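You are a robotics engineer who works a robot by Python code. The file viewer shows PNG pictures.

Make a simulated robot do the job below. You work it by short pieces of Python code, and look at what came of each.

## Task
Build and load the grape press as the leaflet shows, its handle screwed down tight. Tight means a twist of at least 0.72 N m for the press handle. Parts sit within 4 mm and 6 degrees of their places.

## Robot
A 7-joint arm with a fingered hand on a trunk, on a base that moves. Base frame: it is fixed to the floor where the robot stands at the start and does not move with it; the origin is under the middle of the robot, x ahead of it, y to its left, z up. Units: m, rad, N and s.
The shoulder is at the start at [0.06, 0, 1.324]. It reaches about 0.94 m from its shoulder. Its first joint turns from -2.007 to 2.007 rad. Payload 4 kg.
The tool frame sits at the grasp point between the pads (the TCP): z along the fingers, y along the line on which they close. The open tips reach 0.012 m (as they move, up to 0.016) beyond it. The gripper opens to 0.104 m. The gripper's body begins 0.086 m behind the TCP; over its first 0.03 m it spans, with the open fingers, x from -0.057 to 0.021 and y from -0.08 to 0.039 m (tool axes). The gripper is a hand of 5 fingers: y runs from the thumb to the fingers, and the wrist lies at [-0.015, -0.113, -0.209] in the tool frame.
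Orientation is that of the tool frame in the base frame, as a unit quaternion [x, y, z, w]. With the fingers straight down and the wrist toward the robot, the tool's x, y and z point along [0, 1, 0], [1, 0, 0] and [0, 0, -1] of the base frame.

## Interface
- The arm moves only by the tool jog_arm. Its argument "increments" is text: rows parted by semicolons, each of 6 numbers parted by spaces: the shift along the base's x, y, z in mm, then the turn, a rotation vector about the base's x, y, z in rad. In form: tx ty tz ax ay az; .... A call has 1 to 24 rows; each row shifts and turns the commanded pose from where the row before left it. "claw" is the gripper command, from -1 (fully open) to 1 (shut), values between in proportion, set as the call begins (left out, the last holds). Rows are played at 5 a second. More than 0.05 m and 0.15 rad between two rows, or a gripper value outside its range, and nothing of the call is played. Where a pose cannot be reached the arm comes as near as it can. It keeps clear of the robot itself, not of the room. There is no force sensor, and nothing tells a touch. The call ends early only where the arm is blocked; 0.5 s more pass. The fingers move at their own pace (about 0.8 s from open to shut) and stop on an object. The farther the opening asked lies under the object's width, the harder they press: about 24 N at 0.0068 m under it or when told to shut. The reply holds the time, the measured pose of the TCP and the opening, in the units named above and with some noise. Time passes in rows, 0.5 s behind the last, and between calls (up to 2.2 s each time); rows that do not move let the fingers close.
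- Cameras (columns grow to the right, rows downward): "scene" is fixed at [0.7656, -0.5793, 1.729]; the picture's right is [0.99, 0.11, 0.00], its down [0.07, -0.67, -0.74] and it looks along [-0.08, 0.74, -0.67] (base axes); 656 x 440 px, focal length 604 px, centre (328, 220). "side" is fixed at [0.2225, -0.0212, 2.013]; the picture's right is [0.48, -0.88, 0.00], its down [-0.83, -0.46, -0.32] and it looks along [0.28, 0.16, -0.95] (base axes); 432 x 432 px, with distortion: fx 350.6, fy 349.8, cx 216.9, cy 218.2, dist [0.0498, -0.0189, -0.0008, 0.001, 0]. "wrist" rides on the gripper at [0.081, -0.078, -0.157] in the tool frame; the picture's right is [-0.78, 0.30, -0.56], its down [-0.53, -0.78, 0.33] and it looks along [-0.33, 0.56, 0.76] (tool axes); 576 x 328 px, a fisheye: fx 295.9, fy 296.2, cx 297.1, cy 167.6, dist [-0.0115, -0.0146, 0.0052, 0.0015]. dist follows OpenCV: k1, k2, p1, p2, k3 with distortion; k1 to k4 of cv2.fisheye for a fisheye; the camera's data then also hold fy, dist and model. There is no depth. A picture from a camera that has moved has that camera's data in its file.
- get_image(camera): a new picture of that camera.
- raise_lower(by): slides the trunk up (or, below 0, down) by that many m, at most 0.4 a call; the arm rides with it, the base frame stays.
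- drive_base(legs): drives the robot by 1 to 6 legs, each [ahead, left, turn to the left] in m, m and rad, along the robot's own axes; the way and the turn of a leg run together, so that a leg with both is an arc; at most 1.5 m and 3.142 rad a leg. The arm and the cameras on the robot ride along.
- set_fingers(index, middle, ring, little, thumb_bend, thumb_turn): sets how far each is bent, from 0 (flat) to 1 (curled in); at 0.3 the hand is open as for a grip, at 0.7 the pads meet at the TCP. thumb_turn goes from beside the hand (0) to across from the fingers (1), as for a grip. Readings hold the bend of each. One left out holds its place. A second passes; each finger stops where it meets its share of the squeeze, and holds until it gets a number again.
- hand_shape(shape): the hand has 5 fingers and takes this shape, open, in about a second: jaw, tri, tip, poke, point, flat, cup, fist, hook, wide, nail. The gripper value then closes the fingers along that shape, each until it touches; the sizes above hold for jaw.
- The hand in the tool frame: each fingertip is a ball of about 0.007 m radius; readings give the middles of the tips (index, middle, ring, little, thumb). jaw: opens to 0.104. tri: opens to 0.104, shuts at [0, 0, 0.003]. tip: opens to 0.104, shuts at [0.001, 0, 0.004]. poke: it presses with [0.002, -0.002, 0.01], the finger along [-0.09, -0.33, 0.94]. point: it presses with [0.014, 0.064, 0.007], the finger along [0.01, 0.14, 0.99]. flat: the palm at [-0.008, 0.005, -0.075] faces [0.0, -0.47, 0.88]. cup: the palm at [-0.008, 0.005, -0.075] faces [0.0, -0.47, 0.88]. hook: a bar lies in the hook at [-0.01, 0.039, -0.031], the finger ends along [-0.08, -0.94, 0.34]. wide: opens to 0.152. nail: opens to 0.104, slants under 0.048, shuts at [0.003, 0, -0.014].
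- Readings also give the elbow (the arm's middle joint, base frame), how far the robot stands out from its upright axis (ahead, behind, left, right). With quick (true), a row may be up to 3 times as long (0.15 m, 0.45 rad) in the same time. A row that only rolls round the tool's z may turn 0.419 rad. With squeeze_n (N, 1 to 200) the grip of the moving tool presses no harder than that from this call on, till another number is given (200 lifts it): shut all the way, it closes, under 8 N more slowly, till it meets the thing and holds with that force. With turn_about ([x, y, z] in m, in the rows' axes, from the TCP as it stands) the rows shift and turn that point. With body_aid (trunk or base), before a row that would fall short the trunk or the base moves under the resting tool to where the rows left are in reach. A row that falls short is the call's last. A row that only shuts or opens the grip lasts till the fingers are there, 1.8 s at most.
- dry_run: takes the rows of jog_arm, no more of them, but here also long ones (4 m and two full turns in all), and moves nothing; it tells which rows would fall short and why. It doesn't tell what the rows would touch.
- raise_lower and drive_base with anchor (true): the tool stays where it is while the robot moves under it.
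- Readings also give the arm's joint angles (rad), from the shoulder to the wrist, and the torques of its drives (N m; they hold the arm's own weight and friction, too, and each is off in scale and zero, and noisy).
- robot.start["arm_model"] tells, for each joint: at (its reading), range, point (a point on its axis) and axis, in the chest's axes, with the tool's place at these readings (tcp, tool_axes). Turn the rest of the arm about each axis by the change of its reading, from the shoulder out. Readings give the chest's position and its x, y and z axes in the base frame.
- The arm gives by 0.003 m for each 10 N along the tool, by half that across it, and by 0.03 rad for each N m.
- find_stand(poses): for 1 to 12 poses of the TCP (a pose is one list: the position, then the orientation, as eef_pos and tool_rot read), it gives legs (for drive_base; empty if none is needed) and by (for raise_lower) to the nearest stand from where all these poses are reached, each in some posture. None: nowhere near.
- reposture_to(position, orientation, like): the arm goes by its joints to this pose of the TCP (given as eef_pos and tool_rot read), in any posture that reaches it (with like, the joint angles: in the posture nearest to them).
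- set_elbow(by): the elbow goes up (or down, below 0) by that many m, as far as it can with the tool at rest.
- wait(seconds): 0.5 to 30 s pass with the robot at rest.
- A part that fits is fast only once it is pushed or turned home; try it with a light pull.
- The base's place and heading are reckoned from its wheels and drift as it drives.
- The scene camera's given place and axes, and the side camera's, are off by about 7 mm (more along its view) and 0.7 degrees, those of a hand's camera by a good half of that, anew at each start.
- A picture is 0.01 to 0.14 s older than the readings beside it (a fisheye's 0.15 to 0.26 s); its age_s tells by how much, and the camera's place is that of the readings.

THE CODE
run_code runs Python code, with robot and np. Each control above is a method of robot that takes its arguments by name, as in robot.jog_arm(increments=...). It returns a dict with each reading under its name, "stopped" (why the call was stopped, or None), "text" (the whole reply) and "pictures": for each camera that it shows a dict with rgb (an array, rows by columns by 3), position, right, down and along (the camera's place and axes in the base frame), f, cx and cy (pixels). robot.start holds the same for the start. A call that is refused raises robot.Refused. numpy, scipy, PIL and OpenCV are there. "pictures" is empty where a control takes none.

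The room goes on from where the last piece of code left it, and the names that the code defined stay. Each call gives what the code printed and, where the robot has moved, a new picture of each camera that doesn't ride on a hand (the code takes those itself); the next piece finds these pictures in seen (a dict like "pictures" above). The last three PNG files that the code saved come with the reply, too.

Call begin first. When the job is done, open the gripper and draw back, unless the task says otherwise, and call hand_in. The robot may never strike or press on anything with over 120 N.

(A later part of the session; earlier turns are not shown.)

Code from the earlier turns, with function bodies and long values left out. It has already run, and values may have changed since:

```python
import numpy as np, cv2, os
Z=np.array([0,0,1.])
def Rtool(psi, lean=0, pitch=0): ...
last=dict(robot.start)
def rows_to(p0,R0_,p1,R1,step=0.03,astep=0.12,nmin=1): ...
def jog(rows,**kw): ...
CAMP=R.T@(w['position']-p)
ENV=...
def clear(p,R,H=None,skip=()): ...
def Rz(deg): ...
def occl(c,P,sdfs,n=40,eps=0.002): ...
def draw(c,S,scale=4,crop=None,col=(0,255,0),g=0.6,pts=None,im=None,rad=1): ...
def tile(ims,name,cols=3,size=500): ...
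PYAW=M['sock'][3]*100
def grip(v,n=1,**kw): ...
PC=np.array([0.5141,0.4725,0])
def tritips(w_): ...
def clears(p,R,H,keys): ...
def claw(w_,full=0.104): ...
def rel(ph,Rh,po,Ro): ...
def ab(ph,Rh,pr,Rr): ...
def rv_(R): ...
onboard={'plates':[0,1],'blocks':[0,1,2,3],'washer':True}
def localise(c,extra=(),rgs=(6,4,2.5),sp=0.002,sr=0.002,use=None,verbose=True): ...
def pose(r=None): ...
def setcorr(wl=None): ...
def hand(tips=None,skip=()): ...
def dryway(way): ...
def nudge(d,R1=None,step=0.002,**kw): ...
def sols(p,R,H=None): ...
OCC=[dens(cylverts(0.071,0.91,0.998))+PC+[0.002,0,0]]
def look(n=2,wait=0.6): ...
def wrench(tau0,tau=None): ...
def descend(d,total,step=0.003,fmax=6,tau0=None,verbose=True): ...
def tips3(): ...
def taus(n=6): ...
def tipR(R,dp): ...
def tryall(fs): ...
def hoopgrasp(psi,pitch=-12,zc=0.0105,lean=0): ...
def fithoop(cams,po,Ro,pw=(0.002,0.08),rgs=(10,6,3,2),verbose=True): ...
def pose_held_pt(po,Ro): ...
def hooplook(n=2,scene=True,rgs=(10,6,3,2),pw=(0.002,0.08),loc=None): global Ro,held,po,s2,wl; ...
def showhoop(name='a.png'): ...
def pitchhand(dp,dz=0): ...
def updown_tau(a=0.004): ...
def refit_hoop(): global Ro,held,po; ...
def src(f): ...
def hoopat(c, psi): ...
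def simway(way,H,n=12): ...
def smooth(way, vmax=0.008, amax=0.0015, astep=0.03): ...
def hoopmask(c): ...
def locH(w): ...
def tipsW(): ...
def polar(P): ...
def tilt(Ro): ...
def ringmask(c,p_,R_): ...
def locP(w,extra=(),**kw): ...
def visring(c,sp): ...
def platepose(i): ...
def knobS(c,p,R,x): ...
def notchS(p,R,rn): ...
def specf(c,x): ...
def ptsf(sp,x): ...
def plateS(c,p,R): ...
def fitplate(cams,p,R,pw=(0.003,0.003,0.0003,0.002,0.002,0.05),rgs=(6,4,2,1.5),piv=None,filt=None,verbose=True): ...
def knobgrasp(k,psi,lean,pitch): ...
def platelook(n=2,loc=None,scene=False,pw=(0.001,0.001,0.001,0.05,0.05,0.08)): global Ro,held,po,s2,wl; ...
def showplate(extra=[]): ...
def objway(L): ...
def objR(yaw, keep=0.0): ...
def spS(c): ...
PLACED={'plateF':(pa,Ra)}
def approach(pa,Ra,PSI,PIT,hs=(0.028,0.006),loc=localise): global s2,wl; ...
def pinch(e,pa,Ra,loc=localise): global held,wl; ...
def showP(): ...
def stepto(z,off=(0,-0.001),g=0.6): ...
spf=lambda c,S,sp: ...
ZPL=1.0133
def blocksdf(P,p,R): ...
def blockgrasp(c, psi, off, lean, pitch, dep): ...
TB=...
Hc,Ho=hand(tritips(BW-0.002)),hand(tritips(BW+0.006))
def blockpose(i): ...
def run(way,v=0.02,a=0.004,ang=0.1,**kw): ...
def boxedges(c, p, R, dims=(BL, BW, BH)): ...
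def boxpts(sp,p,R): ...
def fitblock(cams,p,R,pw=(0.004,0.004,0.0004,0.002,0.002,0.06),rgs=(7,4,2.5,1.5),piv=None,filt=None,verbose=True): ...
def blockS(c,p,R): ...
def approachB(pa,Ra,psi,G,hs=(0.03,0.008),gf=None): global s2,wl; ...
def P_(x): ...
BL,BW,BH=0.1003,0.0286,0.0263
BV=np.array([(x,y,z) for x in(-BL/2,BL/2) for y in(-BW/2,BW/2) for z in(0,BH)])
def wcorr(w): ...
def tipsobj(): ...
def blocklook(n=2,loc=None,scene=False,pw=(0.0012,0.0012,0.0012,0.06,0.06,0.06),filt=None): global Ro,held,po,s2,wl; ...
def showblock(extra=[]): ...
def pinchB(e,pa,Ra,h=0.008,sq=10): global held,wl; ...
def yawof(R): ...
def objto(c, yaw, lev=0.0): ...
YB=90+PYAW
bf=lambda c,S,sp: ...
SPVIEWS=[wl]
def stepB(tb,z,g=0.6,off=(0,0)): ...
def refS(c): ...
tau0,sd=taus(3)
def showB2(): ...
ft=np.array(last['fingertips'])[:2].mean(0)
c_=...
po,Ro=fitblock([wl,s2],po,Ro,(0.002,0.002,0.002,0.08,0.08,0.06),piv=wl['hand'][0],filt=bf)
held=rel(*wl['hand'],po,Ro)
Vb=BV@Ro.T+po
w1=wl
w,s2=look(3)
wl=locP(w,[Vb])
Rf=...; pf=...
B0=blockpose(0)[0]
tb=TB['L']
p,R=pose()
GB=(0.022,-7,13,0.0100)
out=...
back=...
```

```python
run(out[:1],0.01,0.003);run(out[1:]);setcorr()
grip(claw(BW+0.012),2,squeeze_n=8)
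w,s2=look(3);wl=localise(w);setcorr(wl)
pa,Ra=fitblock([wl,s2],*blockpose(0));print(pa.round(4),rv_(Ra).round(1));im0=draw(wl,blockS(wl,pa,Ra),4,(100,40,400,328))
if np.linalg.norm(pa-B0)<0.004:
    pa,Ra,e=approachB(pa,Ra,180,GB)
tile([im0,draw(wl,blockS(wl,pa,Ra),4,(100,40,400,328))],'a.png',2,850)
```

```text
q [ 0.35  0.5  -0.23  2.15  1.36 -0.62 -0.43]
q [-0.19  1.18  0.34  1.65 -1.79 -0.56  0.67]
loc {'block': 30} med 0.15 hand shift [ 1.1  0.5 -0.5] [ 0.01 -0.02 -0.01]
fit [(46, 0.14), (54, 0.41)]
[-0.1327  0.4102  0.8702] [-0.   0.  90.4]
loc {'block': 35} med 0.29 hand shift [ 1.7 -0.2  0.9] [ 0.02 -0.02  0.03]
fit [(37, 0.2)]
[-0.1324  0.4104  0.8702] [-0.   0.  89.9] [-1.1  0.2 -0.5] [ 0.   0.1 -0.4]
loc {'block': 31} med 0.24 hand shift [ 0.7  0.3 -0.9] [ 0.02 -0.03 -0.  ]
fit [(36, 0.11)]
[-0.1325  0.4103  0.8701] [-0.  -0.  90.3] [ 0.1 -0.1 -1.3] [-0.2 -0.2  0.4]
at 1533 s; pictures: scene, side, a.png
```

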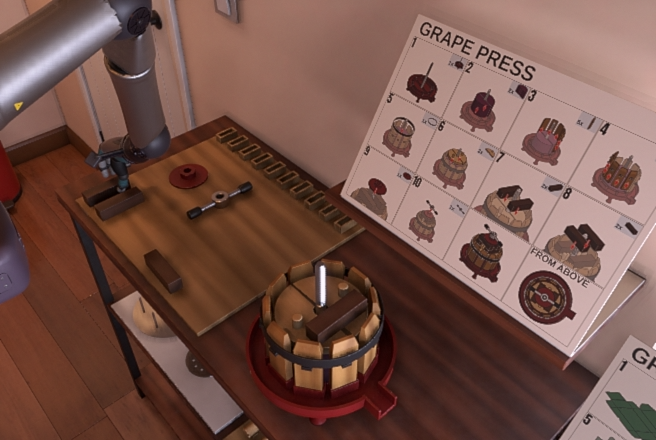

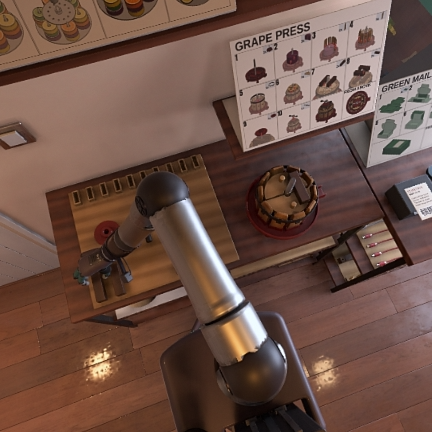

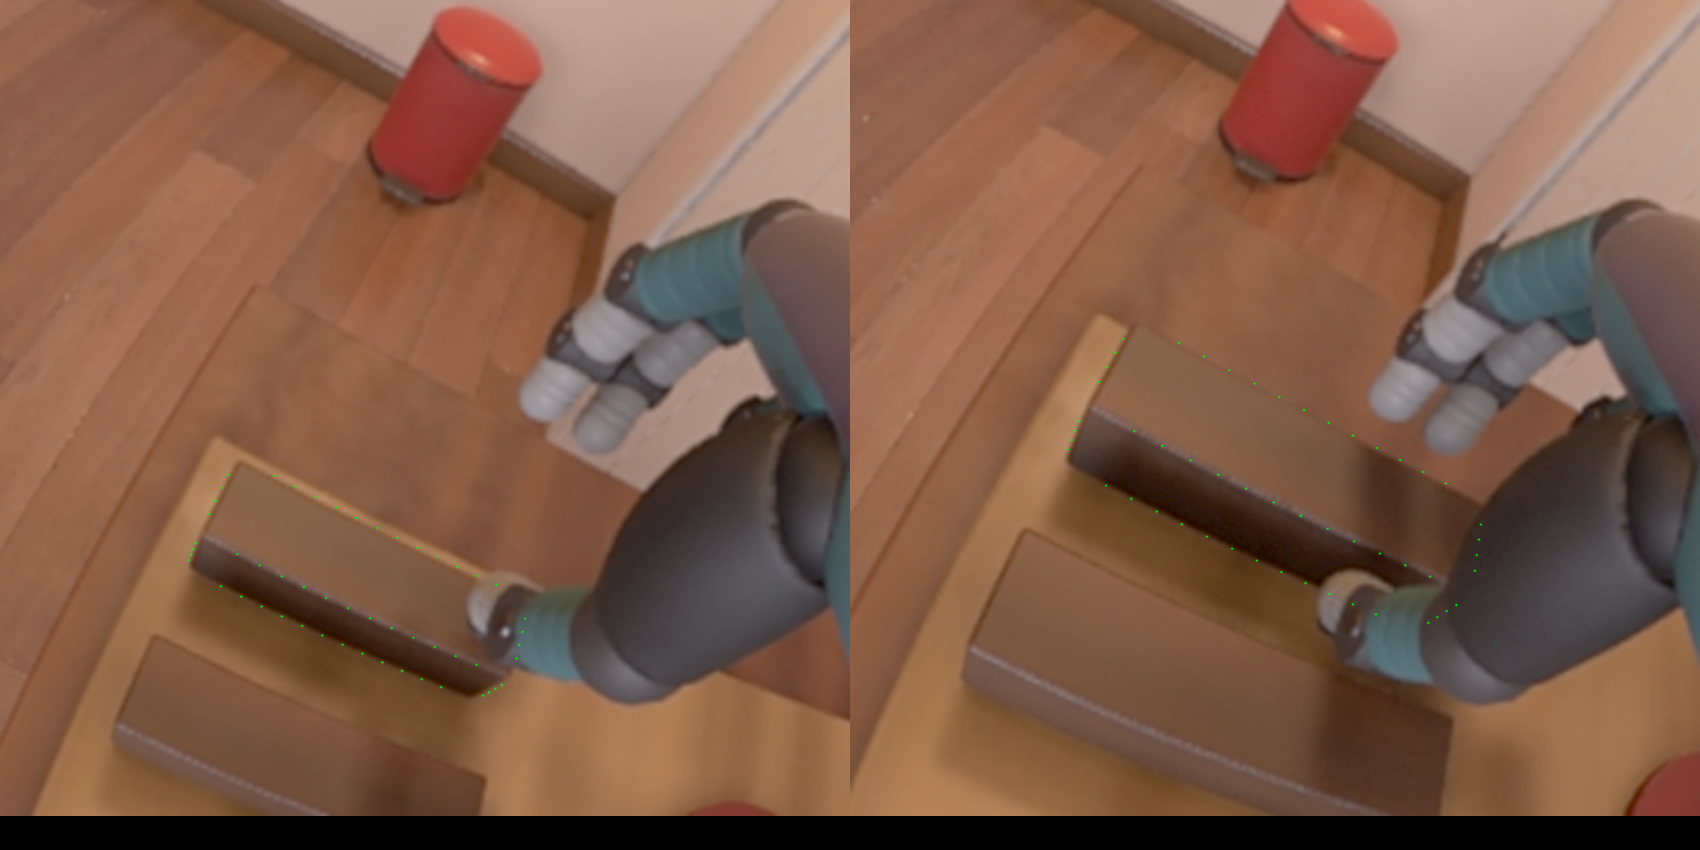

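```python
grip(claw(BW+0.004),2,squeeze_n=8);print(tips3())
pa[2]=0.870
pa,Ra=pinchB(e*[1,1,0.6],pa,Ra);onboard['blocks']=[1,3];held0=held
nudge([0,0,0.008],step=0.002);blocklook(scene=False)
p,R=pose();run([(p+Z*0.03,R)],0.006,0.0015);blocklook(scene=True);showblock()
```

```text
(0.0317, [[9.3, 23.2, 4.3], [-9.1, 22.7, 4.0], [-0.6, -23.9, 3.0]])
(0.0216, [[9.4, 18.3, 4.1], [-8.7, 18.2, 4.6], [-0.5, -20.2, 2.8]])
fit [(28, 0.26)]
[-0.1333  0.4101  0.87  ] [-0.   0.  89.9] [[13.4, 18.2, 21.4], [31.3, 18.2, 18.7], [22.3, -19.6, 12.9]]
centre [-0.1356  0.411   0.8772] tilt [ 1.8 -0.9] yaw 89.5 tips in block [[13.5, 18.0, 21.6], [31.4, 18.1, 18.6], [22.2, -21.1, 14.6]]
q [-0.17  1.28  0.35  1.58 -1.78 -0.55  0.6 ]
centre [-0.135   0.4113  0.9074] tilt [ 3.  -1.2] yaw 89.1 tips in block [[14.3, 17.9, 20.9], [30.9, 18.3, 17.8], [21.8, -19.6, 13.5]]
at 1544 s; pictures: scene, side, a.png
```

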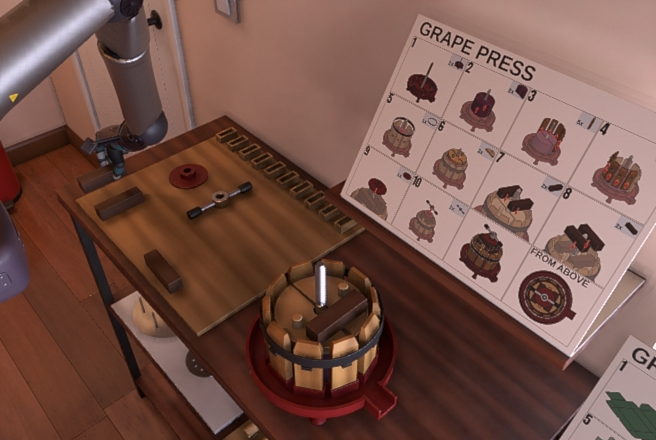

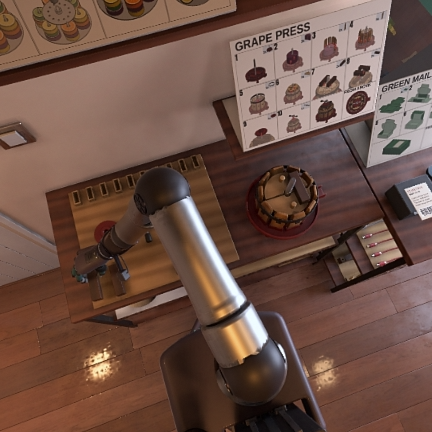

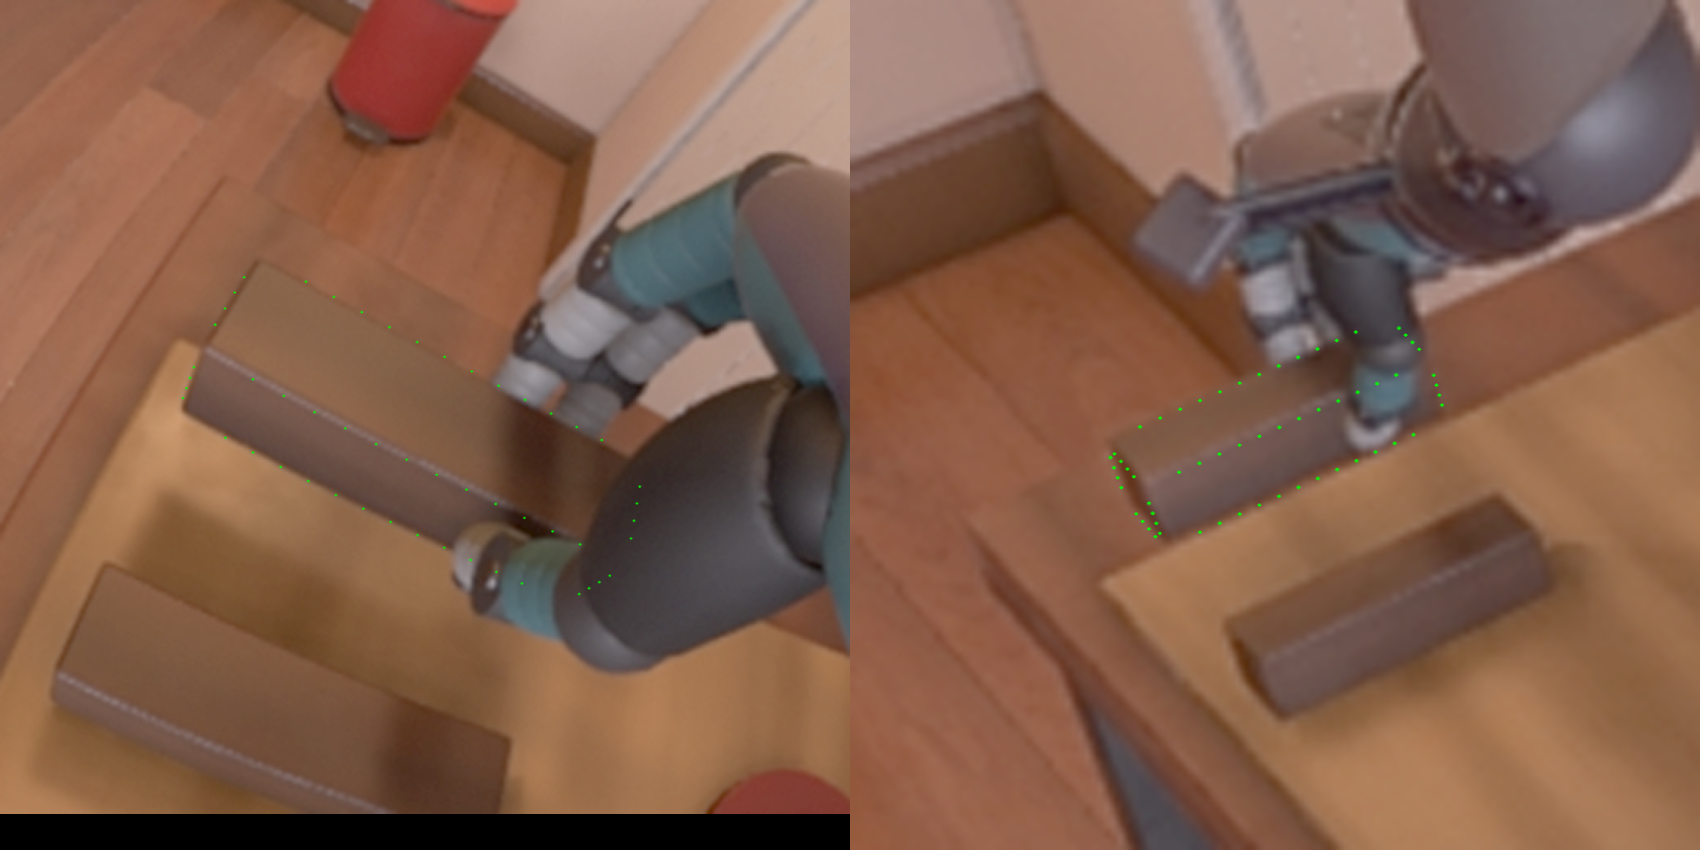

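```python
setcorr()
way=[blockgrasp(B0+[0.02,0.005,0.065],180.4,*GB),blockgrasp([0.15,0.44,0.96],180,*GB),blockgrasp([0.30,0.46,1.065],180.5,*GB),blockgrasp([0.41,0.476,1.07],181,*GB)]
print(dryway(way));run(way,0.016,0.002)
PWT=(0.0003,0.0003,0.0003,0.04,0.04,0.06)
bf=lambda c,S,sp:~occl(c,S[:,:3],[ENV['spindle'],ENV['staves'],ENV['blocks']],60,0.0015)
blocklook(scene=True,loc=locP,filt=bf,pw=PWT);SPVIEWS.append(wl)
way=[objto(np.r_[tb[:2]+[0,0.002],1.06],YB),objto(np.r_[tb[:2]+[0,0.001],1.046],YB)]
print(dryway(way+[objto(tb,YB)]))
for a,b in way+[objto(tb,YB)]: print(clears(a,b,hand(),['spindle','staves','knobs','blocks']))
run(way,0.008,0.002)
blocklook(scene=True,loc=locP,filt=bf,pw=PWT);SPVIEWS.append(wl);print((po-tb)*1000,(ab(*pose(),*held0)[0]-tb)*1000)
def showB2(): tile([draw(wl,np.vstack([blockS(wl,po,Ro),spS(wl)]),4,(80,60,400,328)),draw(s2,blockS(s2,po,Ro),8,(255,250,385,370))],'a.png',2,850)
showB2()
```

```text
(True, 'every row is in reach\n')
q [ 0.56  1.09 -0.16  1.18 -2.43 -1.62  0.69]
loc {'seated': (22, 0.29), 'rim': (6, 0.41), 'block': (36, 0.12)} hand shift [ 0.5 -0.8 -0.7]
centre [0.4113 0.4746 1.0695] tilt [-0.7 -1.5] yaw 90.7 tips in block [[14.4, 18.1, 21.4], [29.7, 17.5, 18.4], [20.6, -19.9, 12.0]]
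(True, 'every row is in reach\n')
{'spindle': 7.9, 'staves': 37.0, 'knobs': 38.3, 'blocks': 40.7}
{'spindle': 6.9, 'staves': 24.6, 'knobs': 26.8, 'blocks': 32.4}
{'spindle': 5.9, 'staves': 2.6, 'knobs': 10.4, 'blocks': 14.4}
q [ 0.65  1.25 -0.2   0.92 -2.44 -1.75  0.68]
loc {'seated': (39, 0.39), 'rim': (16, 0.36), 'block': (36, 0.14)} hand shift [ 1.  -0.8 -0.7]
centre [0.4796 0.4736 1.0459] tilt [-0.1 -1.7] yaw 90.5 tips in block [[14.7, 16.8, 21.5], [29.1, 17.5, 18.2], [21.4, -19.1, 13.1]]
[ 0.2708  1.2893 32.6365] [ 0.5648  0.1497 33.358 ]
at 1559 s; pictures: scene, side, a.png
```

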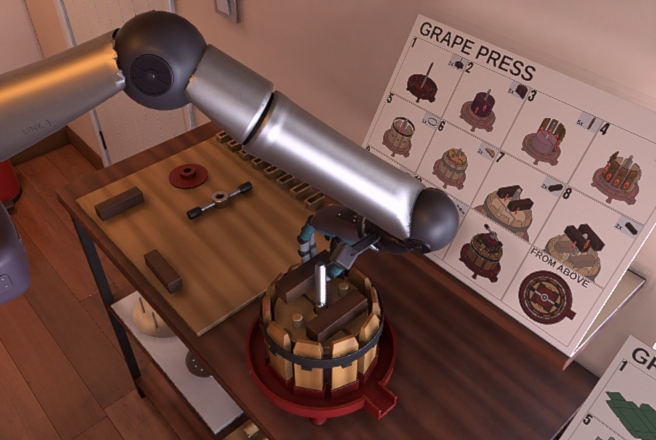

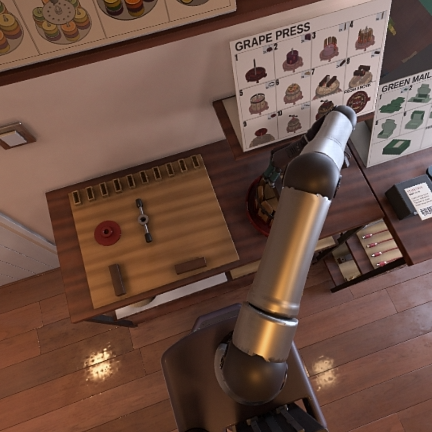

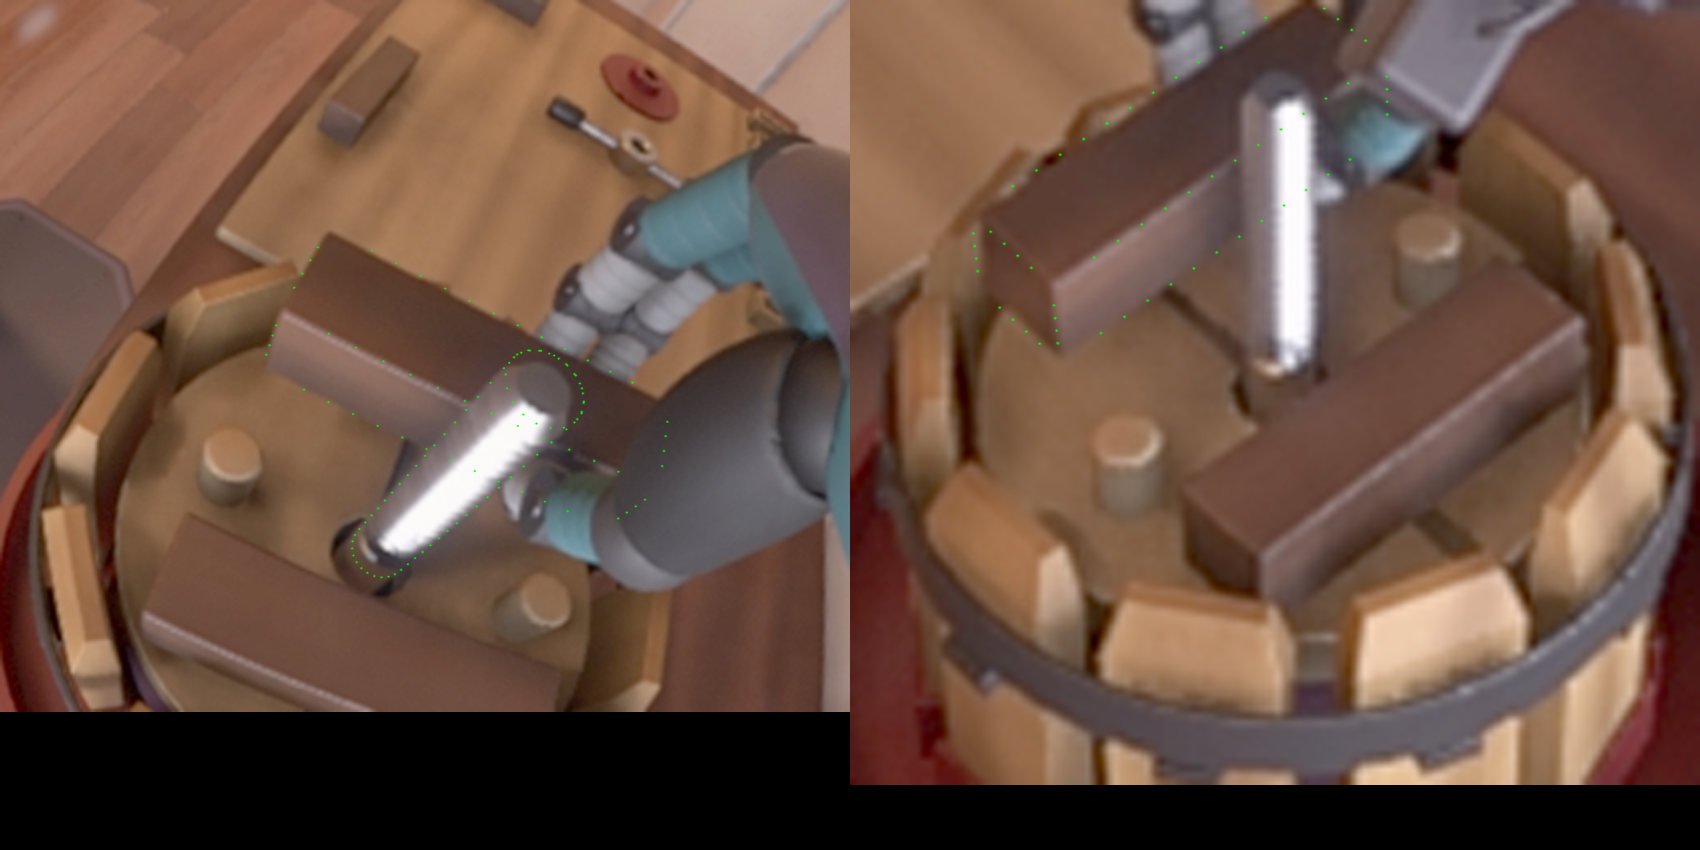

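```python
stepB(tb,1.024,off=(0.0002,0.0004))
blocklook(scene=True,loc=locP,filt=bf,pw=PWT);SPVIEWS.append(wl);print((po-tb)*1000,(ab(*pose(),*held0)[0]-tb)*1000)
e=0.5*(tb-po)+0.5*(tb-ab(*pose(),*held0)[0]);nudge(np.r_[e[:2]*0.6,-0.005],step=0.002);tau0,sd=taus(3)
d,F=descend((0,0,-1),0.009,0.0012,3.0,tau0)
blocklook(scene=True,loc=locP,filt=bf,pw=PWT);SPVIEWS.append(wl);print((po-tb)*1000,(ab(*pose(),*held0)[0]-tb)*1000);p,R=pose();print(clears(p,R,hand(),['spindle','staves','knobs']));showB2()
```

```text
loc {'seated': (56, 0.3), 'rim': (15, 0.47), 'block': (36, 0.11)} hand shift [-0.3 -0.9 -0.6]
centre [0.4792 0.4733 1.0238] tilt [-1.8 -2.3] yaw 90.6 tips in block [[14.4, 16.7, 22.2], [28.9, 17.6, 18.7], [21.1, -18.9, 12.6]]
[-0.1209  0.9455 10.4787] [-0.4206 -0.6728 11.5127]
[(np.float64(-0.6), [0.3, -0.1, 0.8]), (np.float64(2.1), [-0.2, 0.1, -0.6]), (np.float64(3.3), [0.3, -0.1, 0.6]), (np.float64(3.5), [-0.4, 0.2, -0.4]), (np.float64(4.7), [-0.3, 0.1, -0.3]), (np.float64(5.9), [-0.2, -0.1, -0.1]), (np.float64(6.4), [0.9, -0.1, 1.9]), (np.float64(7.3), [1.0, -1.1, 2.1])]
loc {'seated': (59, 0.43), 'rim': (15, 0.28), 'block': (36, 0.13)} hand shift [0.1 0.4 0.4]
centre [0.4783 0.4736 1.0113] tilt [ 2.5 -0.9] yaw 89.1 tips in block [[12.8, 17.6, 21.1], [30.3, 18.6, 18.0], [20.8, -19.1, 13.5]]
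[-0.9695  1.2781 -1.9659] [ 0.6205  0.0582 -1.5087]
{'spindle': 7.2, 'staves': 0.9, 'knobs': 9.0}
at 1569 s; pictures: scene, side, a.png
```

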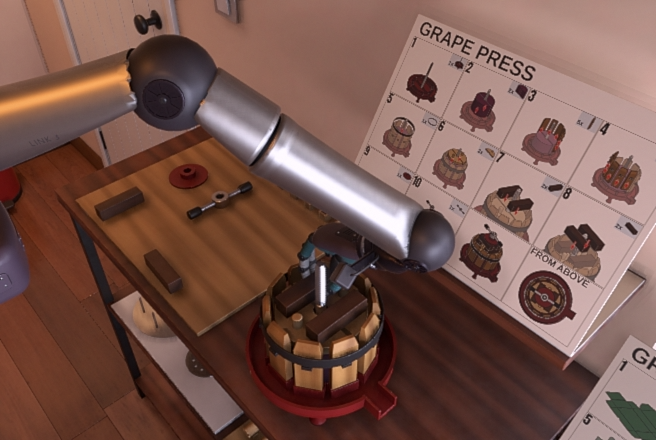

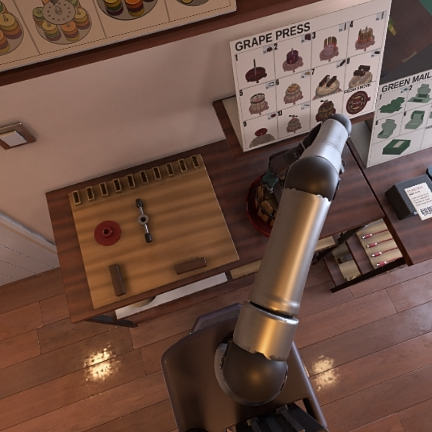

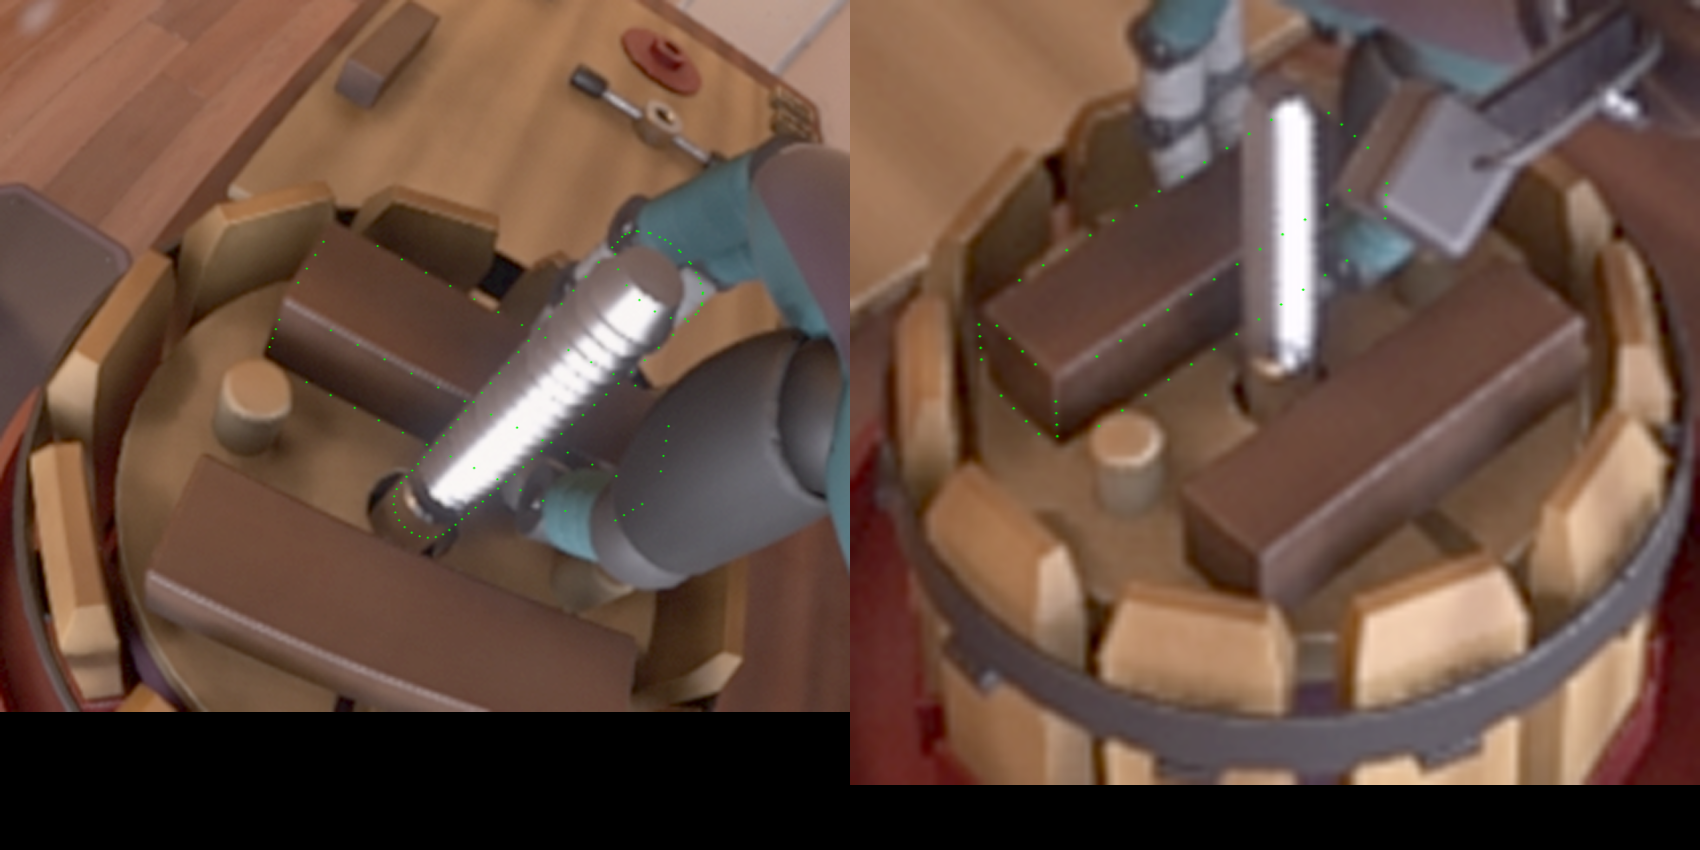

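```python
nudge([0,0,0.0005]);grip(1,2,squeeze_n=3);grip(claw(BW+0.004),3,squeeze_n=6);print(tips3(),wrench(tau0).round(1))
p,R=pose();run([(p+[0.001,0.0005,0.010],R),(p+[0.001,0.003,0.04],R),(p+[-0.01,0.012,0.07],R)],0.004,0.001)
Vb=BV@Ro.T+po;w,s2=look(3);wl=locP(w,[Vb]);setcorr(wl);w1=wl;SPVIEWS.append(wl)
# camera above the spindle, looking straight down at it
Rl=Rtool(180,0,-22);pl=np.r_[PC[:2],1.28]-Rl@CAMP;print(pl)
p,R=pose();way=[(p+[-0.01,0.01,0.04],tipR(R,-10)),(pl,Rl)];print(dryway(way));simway(way,hand())
```

```text
(0.0308, [[7.4, 22.8, 5.0], [-9.1, 23.0, 3.9], [0.4, -23.6, 1.7]]) [-0.1 -0.1  0.5]
q [ 0.63  1.19 -0.19  0.93 -2.43 -1.78  0.73]
loc {'shelf': (5, 0.15), 'seated': (24, 0.55), 'rim': (14, 0.26), 'block': (36, 0.1)} hand shift [1.5 0.2 0.5]
[0.4999 0.5536 1.1034]
(True, 'every row is in reach\n')
[ 0.35  1.1  -0.62  1.04 -2.23 -1.79  0.65] 0.022 spindle
[ 0.05  1.22 -1.06  1.18 -1.98 -1.5   0.5 ] 0.017 leaflet
at 1577 s; pictures: scene, side
```

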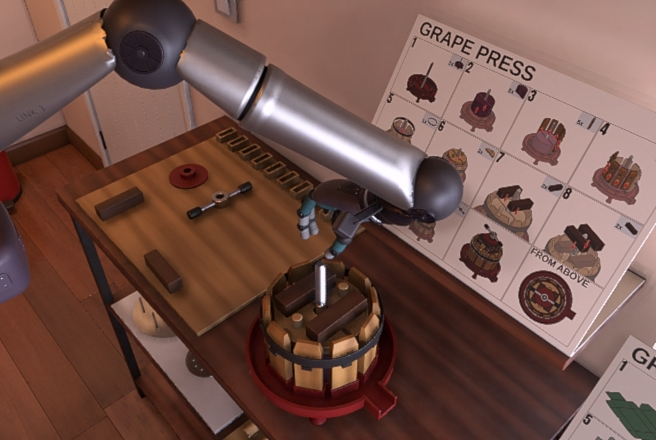

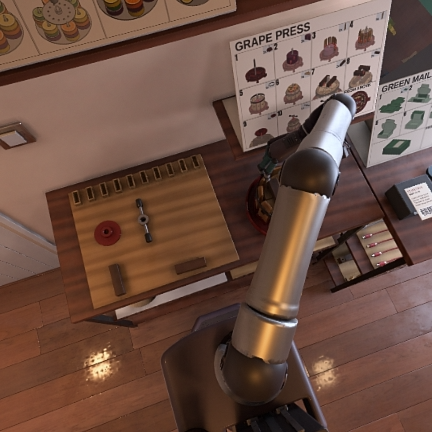

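```python
Rl=Rtool(200,0,-25);pl=np.r_[PC[:2]+[0,-0.015],1.30]-Rl@CAMP;print(pl,clear(pl,Rl,hand()))
p,R=pose();way=[(p+[-0.02,0.005,0.04],tipR(R,-12)),(pl,Rl)];print(dryway(way));simway(way,hand())
run(way,0.012,0.003)
w,s2=look(3);wl=locP(w,[Vb]);setcorr(wl);SPVIEWS.append(wl)
bf0=lambda c,S,sp:~occl(c,S[:,:3],[ENV['spindle'],ENV['staves']],60,0.0015)
for k,(a,y) in dict(L=(TB['L'],89.5),R=(TB['R'],-89)).items():
    for cams in ([wl],[s2],[wl,s2]):
        pf,Rf=fitblock(cams,a,Rz(y),pw=(0.004,0.004,0.0007,0.004,0.004,0.06),filt=bf0,verbose=False);print(k,((pf-a)*1000).round(1),yawof(Rf).round(1))
    PLACED['block'+k]=(pf,Rz(yawof(Rf)))
def allS(c): return np.vstack([blockS(c,*v) for k,v in PLACED.items() if k.startswith('block')]+[refS(c)])
tile([draw(wl,allS(wl),5),draw(s2,allS(s2),8,(255,250,385,370))],'a.png',2,850)
```

```text
[0.4817 0.532  1.1229] (np.float64(0.05111808482440186), 'spindle')
(True, 'every row is in reach\n')
[ 0.29  1.07 -0.67  1.12 -2.22 -1.76  0.63] 0.022 spindle
[-0.09  1.18 -1.15  1.34 -2.04 -1.5   0.13] 0.046 spindle
q [ 0.18  0.91 -0.56  1.33 -2.54 -1.25  0.36]
loc {'shelf': (6, 0.14), 'seated': (50, 0.3), 'block': (6, 0.24)} hand shift [ 1.8 -0.9  0.5]
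L [-1.6  0.1 -0. ] 88.8
L [ 0.5  0.3 -0.1] 88.8
L [-1.5  0.3 -0.9] 88.4
R [ 0.2  0.6 -0.3] -88.7
R [-0.3  0.8 -0. ] -88.7
R [0.1 0.4 0.4] -88.6
at 1581 s; pictures: scene, side, a.png
```

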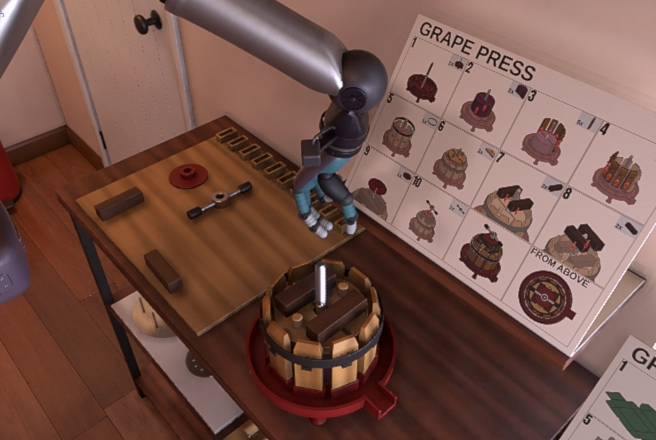

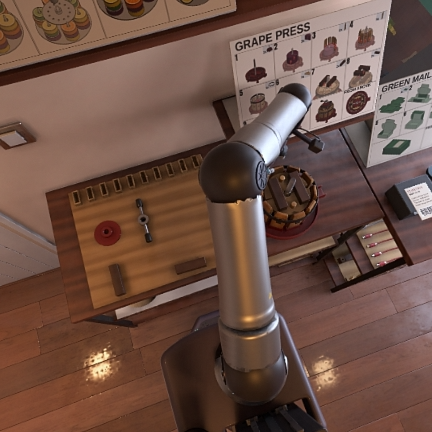

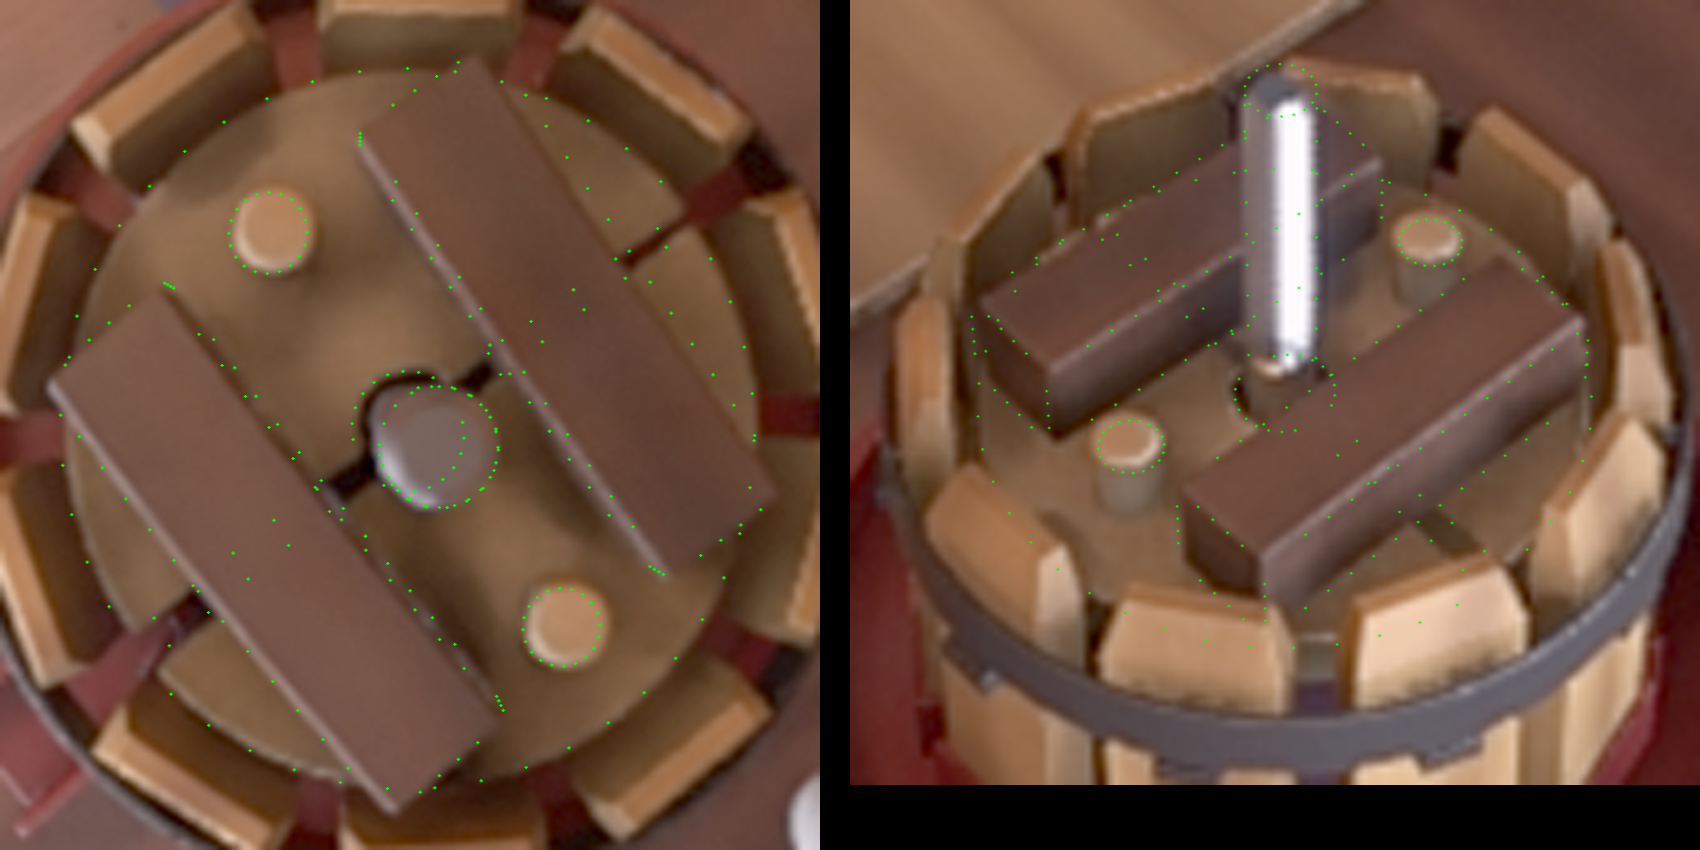

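```python
PLACED['blockL']=(np.r_[TB['L'][:2]+[-0.0006,0.0003],ZPL],Rz(88.7));PLACED['blockR']=(np.r_[PLACED['blockR'][0][:2],ZPL],PLACED['blockR'][1]);OCC.append(BV@PLACED['blockL'][1].T+PLACED['blockL'][0])
TB['F']=PC+Rz(PYAW)@[0,0.0302,0]+Z*(ZPL+BH);TB['N']=PC+Rz(PYAW)@[0,-0.0302,0]+Z*(ZPL+BH)
Ho=hand(tritips(BW+0.006))
for nm,Gs in (('N',[(0.028,-8,4,0.011),(0.03,-8,4,0.011),(0.03,-12,8,0.011),(0.03,-5,8,0.011)]),('F',[(0.022,-5,4,0.011),(0.024,-5,4,0.011),(0.024,-5,8,0.011),(0.024,0,8,0.011)])):
    for G in Gs:
        ph,Rh=blockgrasp(TB[nm],90.3,*G);print(nm,G,clears(ph,Rh,Ho,['spindle','staves','blocks','shelf','leaflet']),[(round(float(c),2),q.round(1).tolist()) for c,q in sols(ph,Rh,Ho)[:2]])
B1,B3=blockpose(1)[0],blockpose(3)[0]
for psi in (86.5,266.5):
    print(psi,[(round(float(c),2),q.round(1).tolist()) for c,q in sols(*blockgrasp(B3,psi,0.024,-5,4,0.011),Ho)[:4]])
GN=(0.03,-8,6,0.0115);GF=(0.024,-5,4,0.011)
way=[blockgrasp([0.33,0.47,1.10],180,*GN),blockgrasp(B1+Z*0.075,180.4,*GN),blockgrasp(B1,180.4,*GN),blockgrasp(B1+Z*0.07,180.4,*GN),blockgrasp([0.2,0.47,1.0],130,*GN),blockgrasp([0.36,0.45,1.09],100,*GN),blockgrasp(TB['N']+[0,-0.01,0.05],90.3,*GN),blockgrasp(TB['N'],90.3,*GN),blockgrasp(TB['N']+[0,-0.01,0.05],90.3,*GN),blockgrasp([0.33,0.45,1.09],90,*GF),blockgrasp(B3+Z*0.07,86.5,*GF),blockgrasp(B3,86.5,*GF)]
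print(dryway(way[:8]),dryway(way));simway(way,Ho)
```

```text
N (0.028, -8, 4, 0.011) {'spindle': 6.1, 'staves': 14.3, 'blocks': 7.1, 'shelf': 99.1, 'leaflet': 104.4} [(0.25, [0.5, 0.9, -0.6, 1.8, -1.5, -1.0, 1.0]), (0.27, [0.3, 1.2, -1.0, 1.8, -1.2, -1.4, 1.1])]
N (0.03, -8, 4, 0.011) {'spindle': 8.1, 'staves': 13.5, 'blocks': 7.1, 'shelf': 99.1, 'leaflet': 104.4} [(0.25, [0.5, 1.0, -0.6, 1.8, -1.5, -1.0, 1.0]), (0.27, [0.3, 1.2, -1.0, 1.8, -1.2, -1.4, 1.1])]
N (0.03, -12, 8, 0.011) {'spindle': 9.0, 'staves': 12.6, 'blocks': 5.5, 'shelf': 102.5, 'leaflet': 107.8} [(0.24, [0.6, 1.0, -0.6, 1.7, -1.4, -1.2, 1.0]), (0.3, [0.8, 0.9, -0.2, 1.7, -1.6, -0.9, 1.0])]
N (0.03, -5, 8, 0.011) {'spindle': 7.9, 'staves': 12.4, 'blocks': 5.4, 'shelf': 102.6, 'leaflet': 107.8} [(0.21, [0.5, 0.9, -0.6, 1.8, -1.4, -1.1, 0.9]), (0.24, [0.3, 1.2, -1.0, 1.8, -1.1, -1.4, 1.0])]
F (0.022, -5, 4, 0.011) {'spindle': 5.2, 'staves': 15.2, 'blocks': 6.3, 'shelf': 38.8, 'leaflet': 44.1} [(0.25, [0.4, 1.0, -0.6, 1.7, -1.4, -0.9, 1.1]), (0.26, [0.2, 1.2, -1.0, 1.7, -1.2, -1.3, 1.2])]
F (0.024, -5, 4, 0.011) {'spindle': 7.1, 'staves': 14.5, 'blocks': 6.3, 'shelf': 38.8, 'leaflet': 44.1} [(0.25, [0.4, 1.0, -0.6, 1.7, -1.4, -1.0, 1.1]), (0.26, [0.2, 1.2, -1.0, 1.7, -1.2, -1.3, 1.2])]
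F (0.024, -5, 8, 0.011) {'spindle': 7.9, 'staves': 15.9, 'blocks': 4.7, 'shelf': 42.4, 'leaflet': 47.4} [(0.21, [0.4, 1.0, -0.6, 1.7, -1.3, -1.0, 1.0]), (0.23, [0.2, 1.2, -1.0, 1.7, -1.1, -1.3, 1.1])]
F (0.024, 0, 8, 0.011) {'spindle': 3.3, 'staves': 16.7, 'blocks': 4.6, 'shelf': 42.5, 'leaflet': 47.5} [(0.18, [0.4, 1.0, -0.6, 1.8, -1.3, -0.9, 0.9]), (0.21, [0.7, 0.9, -0.2, 1.8, -1.4, -0.7, 0.8])]
86.5 [(0.28, [-0.4, 1.4, -0.2, 2.3, 0.0, -1.2, 0.5]), (0.29, [0.1, 1.4, 0.1, 2.3, -0.0, -1.2, -0.0]), (0.77, [-1.1, 1.7, -0.6, 2.3, 0.1, -1.2, 1.3]), (0.84, [0.8, 1.6, 0.5, 2.3, -0.1, -1.2, -0.8])]
266.5 [(0.87, [-0.7, 1.4, -0.6, 1.5, -2.3, -1.3, -0.2]), (1.92, [-0.4, 1.3, -0.2, 1.5, -2.7, -1.1, 0.0]), (2.06, [0.1, 1.4, 0.5, 1.5, 2.7, -1.1, 0.6]), (2.14, [-0.9, 1.7, -1.0, 1.5, 1.3, 1.6, 2.7])]
(True, 'every row is in reach\n') (True, 'every row is in reach\n')
[ 0.11  0.98 -0.6   1.42 -2.15 -1.62  0.64] 0.053 leaflet
[-0.63  1.14 -0.34  1.66 -1.53 -1.    0.73] 0.04 low
[-0.6   1.34 -0.31  1.54 -1.44 -0.98  0.65] -0.031 low
[-0.64  1.16 -0.35  1.66 -1.51 -1.01  0.73] -0.029 low
[ 0.03  0.92 -0.37  2.   -1.36 -0.95  0.65] 0.04 low
[ 0.32  0.65 -0.5   2.1  -1.47 -0.9   0.92] 0.067 staves
[ 0.57  0.81 -0.6   1.81 -1.57 -1.06  1.06] -0.009 spindle
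[ 0.61  0.93 -0.51  1.77 -1.48 -1.01  0.97] 0.006 blocks
[ 0.57  0.81 -0.59  1.81 -1.58 -1.05  1.06] 0.008 spindle
[ 0.14  0.55 -0.5   2.25 -1.19 -0.69  0.86] -0.007 spindle
[-0.21  1.11 -0.13  2.44 -0.01 -1.13  0.31] 0.036 low
[-0.22  1.37 -0.11  2.28  0.02 -1.22  0.32] -0.031 low
at 1581 s; pictures: scene, side
```

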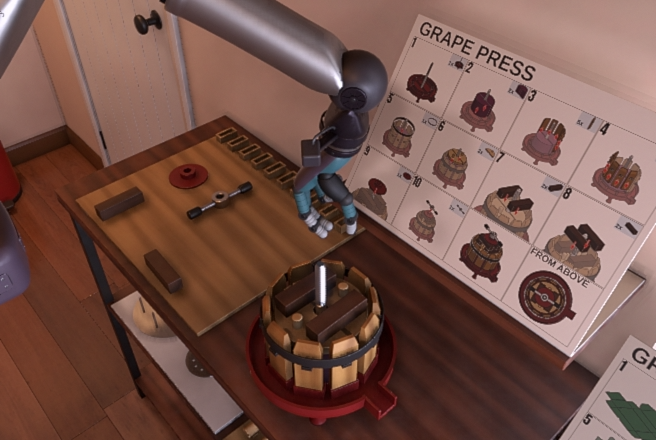

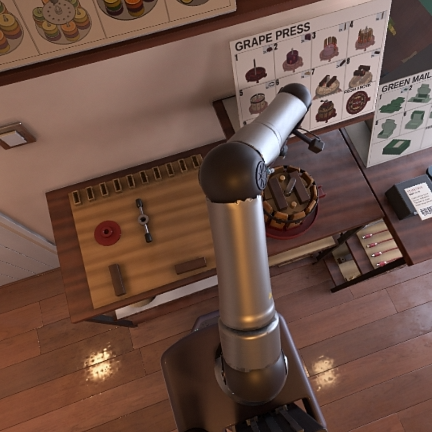

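```python
p,R=pose();GN=(0.0295,-8,5,0.011)
out=[(p+[-0.05,-0.005,0.025],R),blockgrasp([0.30,0.48,1.10],185,*GN),blockgrasp(B1+Z*0.075,180.4,*GN)]
print(dryway(out));simway(out,hand());run(out);setcorr()
grip(claw(BW+0.012),2,squeeze_n=8)
w,s2=look(3);wl=localise(w);setcorr(wl)
pa,Ra=fitblock([wl,s2],*blockpose(1));print(pa.round(4),rv_(Ra).round(1));im0=draw(wl,blockS(wl,pa,Ra),4,(100,40,400,328))
if np.linalg.norm(pa-B1)<0.004:
    pa,Ra,e=approachB(pa,Ra,180,GN)
tile([im0,draw(wl,blockS(wl,pa,Ra),4,(100,40,400,328))],'a.png',2,850)
```

```text
(True, 'every row is in reach\n')
[-0.21  1.1  -1.18  1.43 -2.08 -1.51  0.17] 0.053 spindle
[ 0.01  0.98 -0.62  1.41 -2.15 -1.62  0.64] 0.063 upshelf
[-0.65  1.14 -0.36  1.66 -1.53 -1.    0.75] 0.043 low
q [-0.42  1.09 -0.07  1.67 -1.73 -0.78  0.76]
loc {'block': 19} med 0.14 hand shift [1.2 0.  0.4] [ 0.   -0.01 -0.  ]
fit [(47, 0.16), (60, 0.16)]
[-0.0723  0.4107  0.8703] [ 0.   0.  90.4]
loc {'block': 20} med 0.09 hand shift [ 0.9 -0.2 -0.4] [-0.   -0.    0.01]
fit [(44, 0.17)]
[-0.0724  0.411   0.8703] [ 0.   0.  90.4] [-1.3 -0.6  1.3] [ 0.2  0.  -0.1]
loc {'block': 20} med 0.11 hand shift [ 1.2 -0.4 -0. ] [-0.01 -0.   -0.  ]
fit [(43, 0.18)]
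[-0.0723  0.4108  0.8704] [ 0.1  0.  90.4] [ 0.5  0.7 -0.3] [ 0.3  0.  -0.1]
at 1595 s; pictures: scene, side, a.png
```

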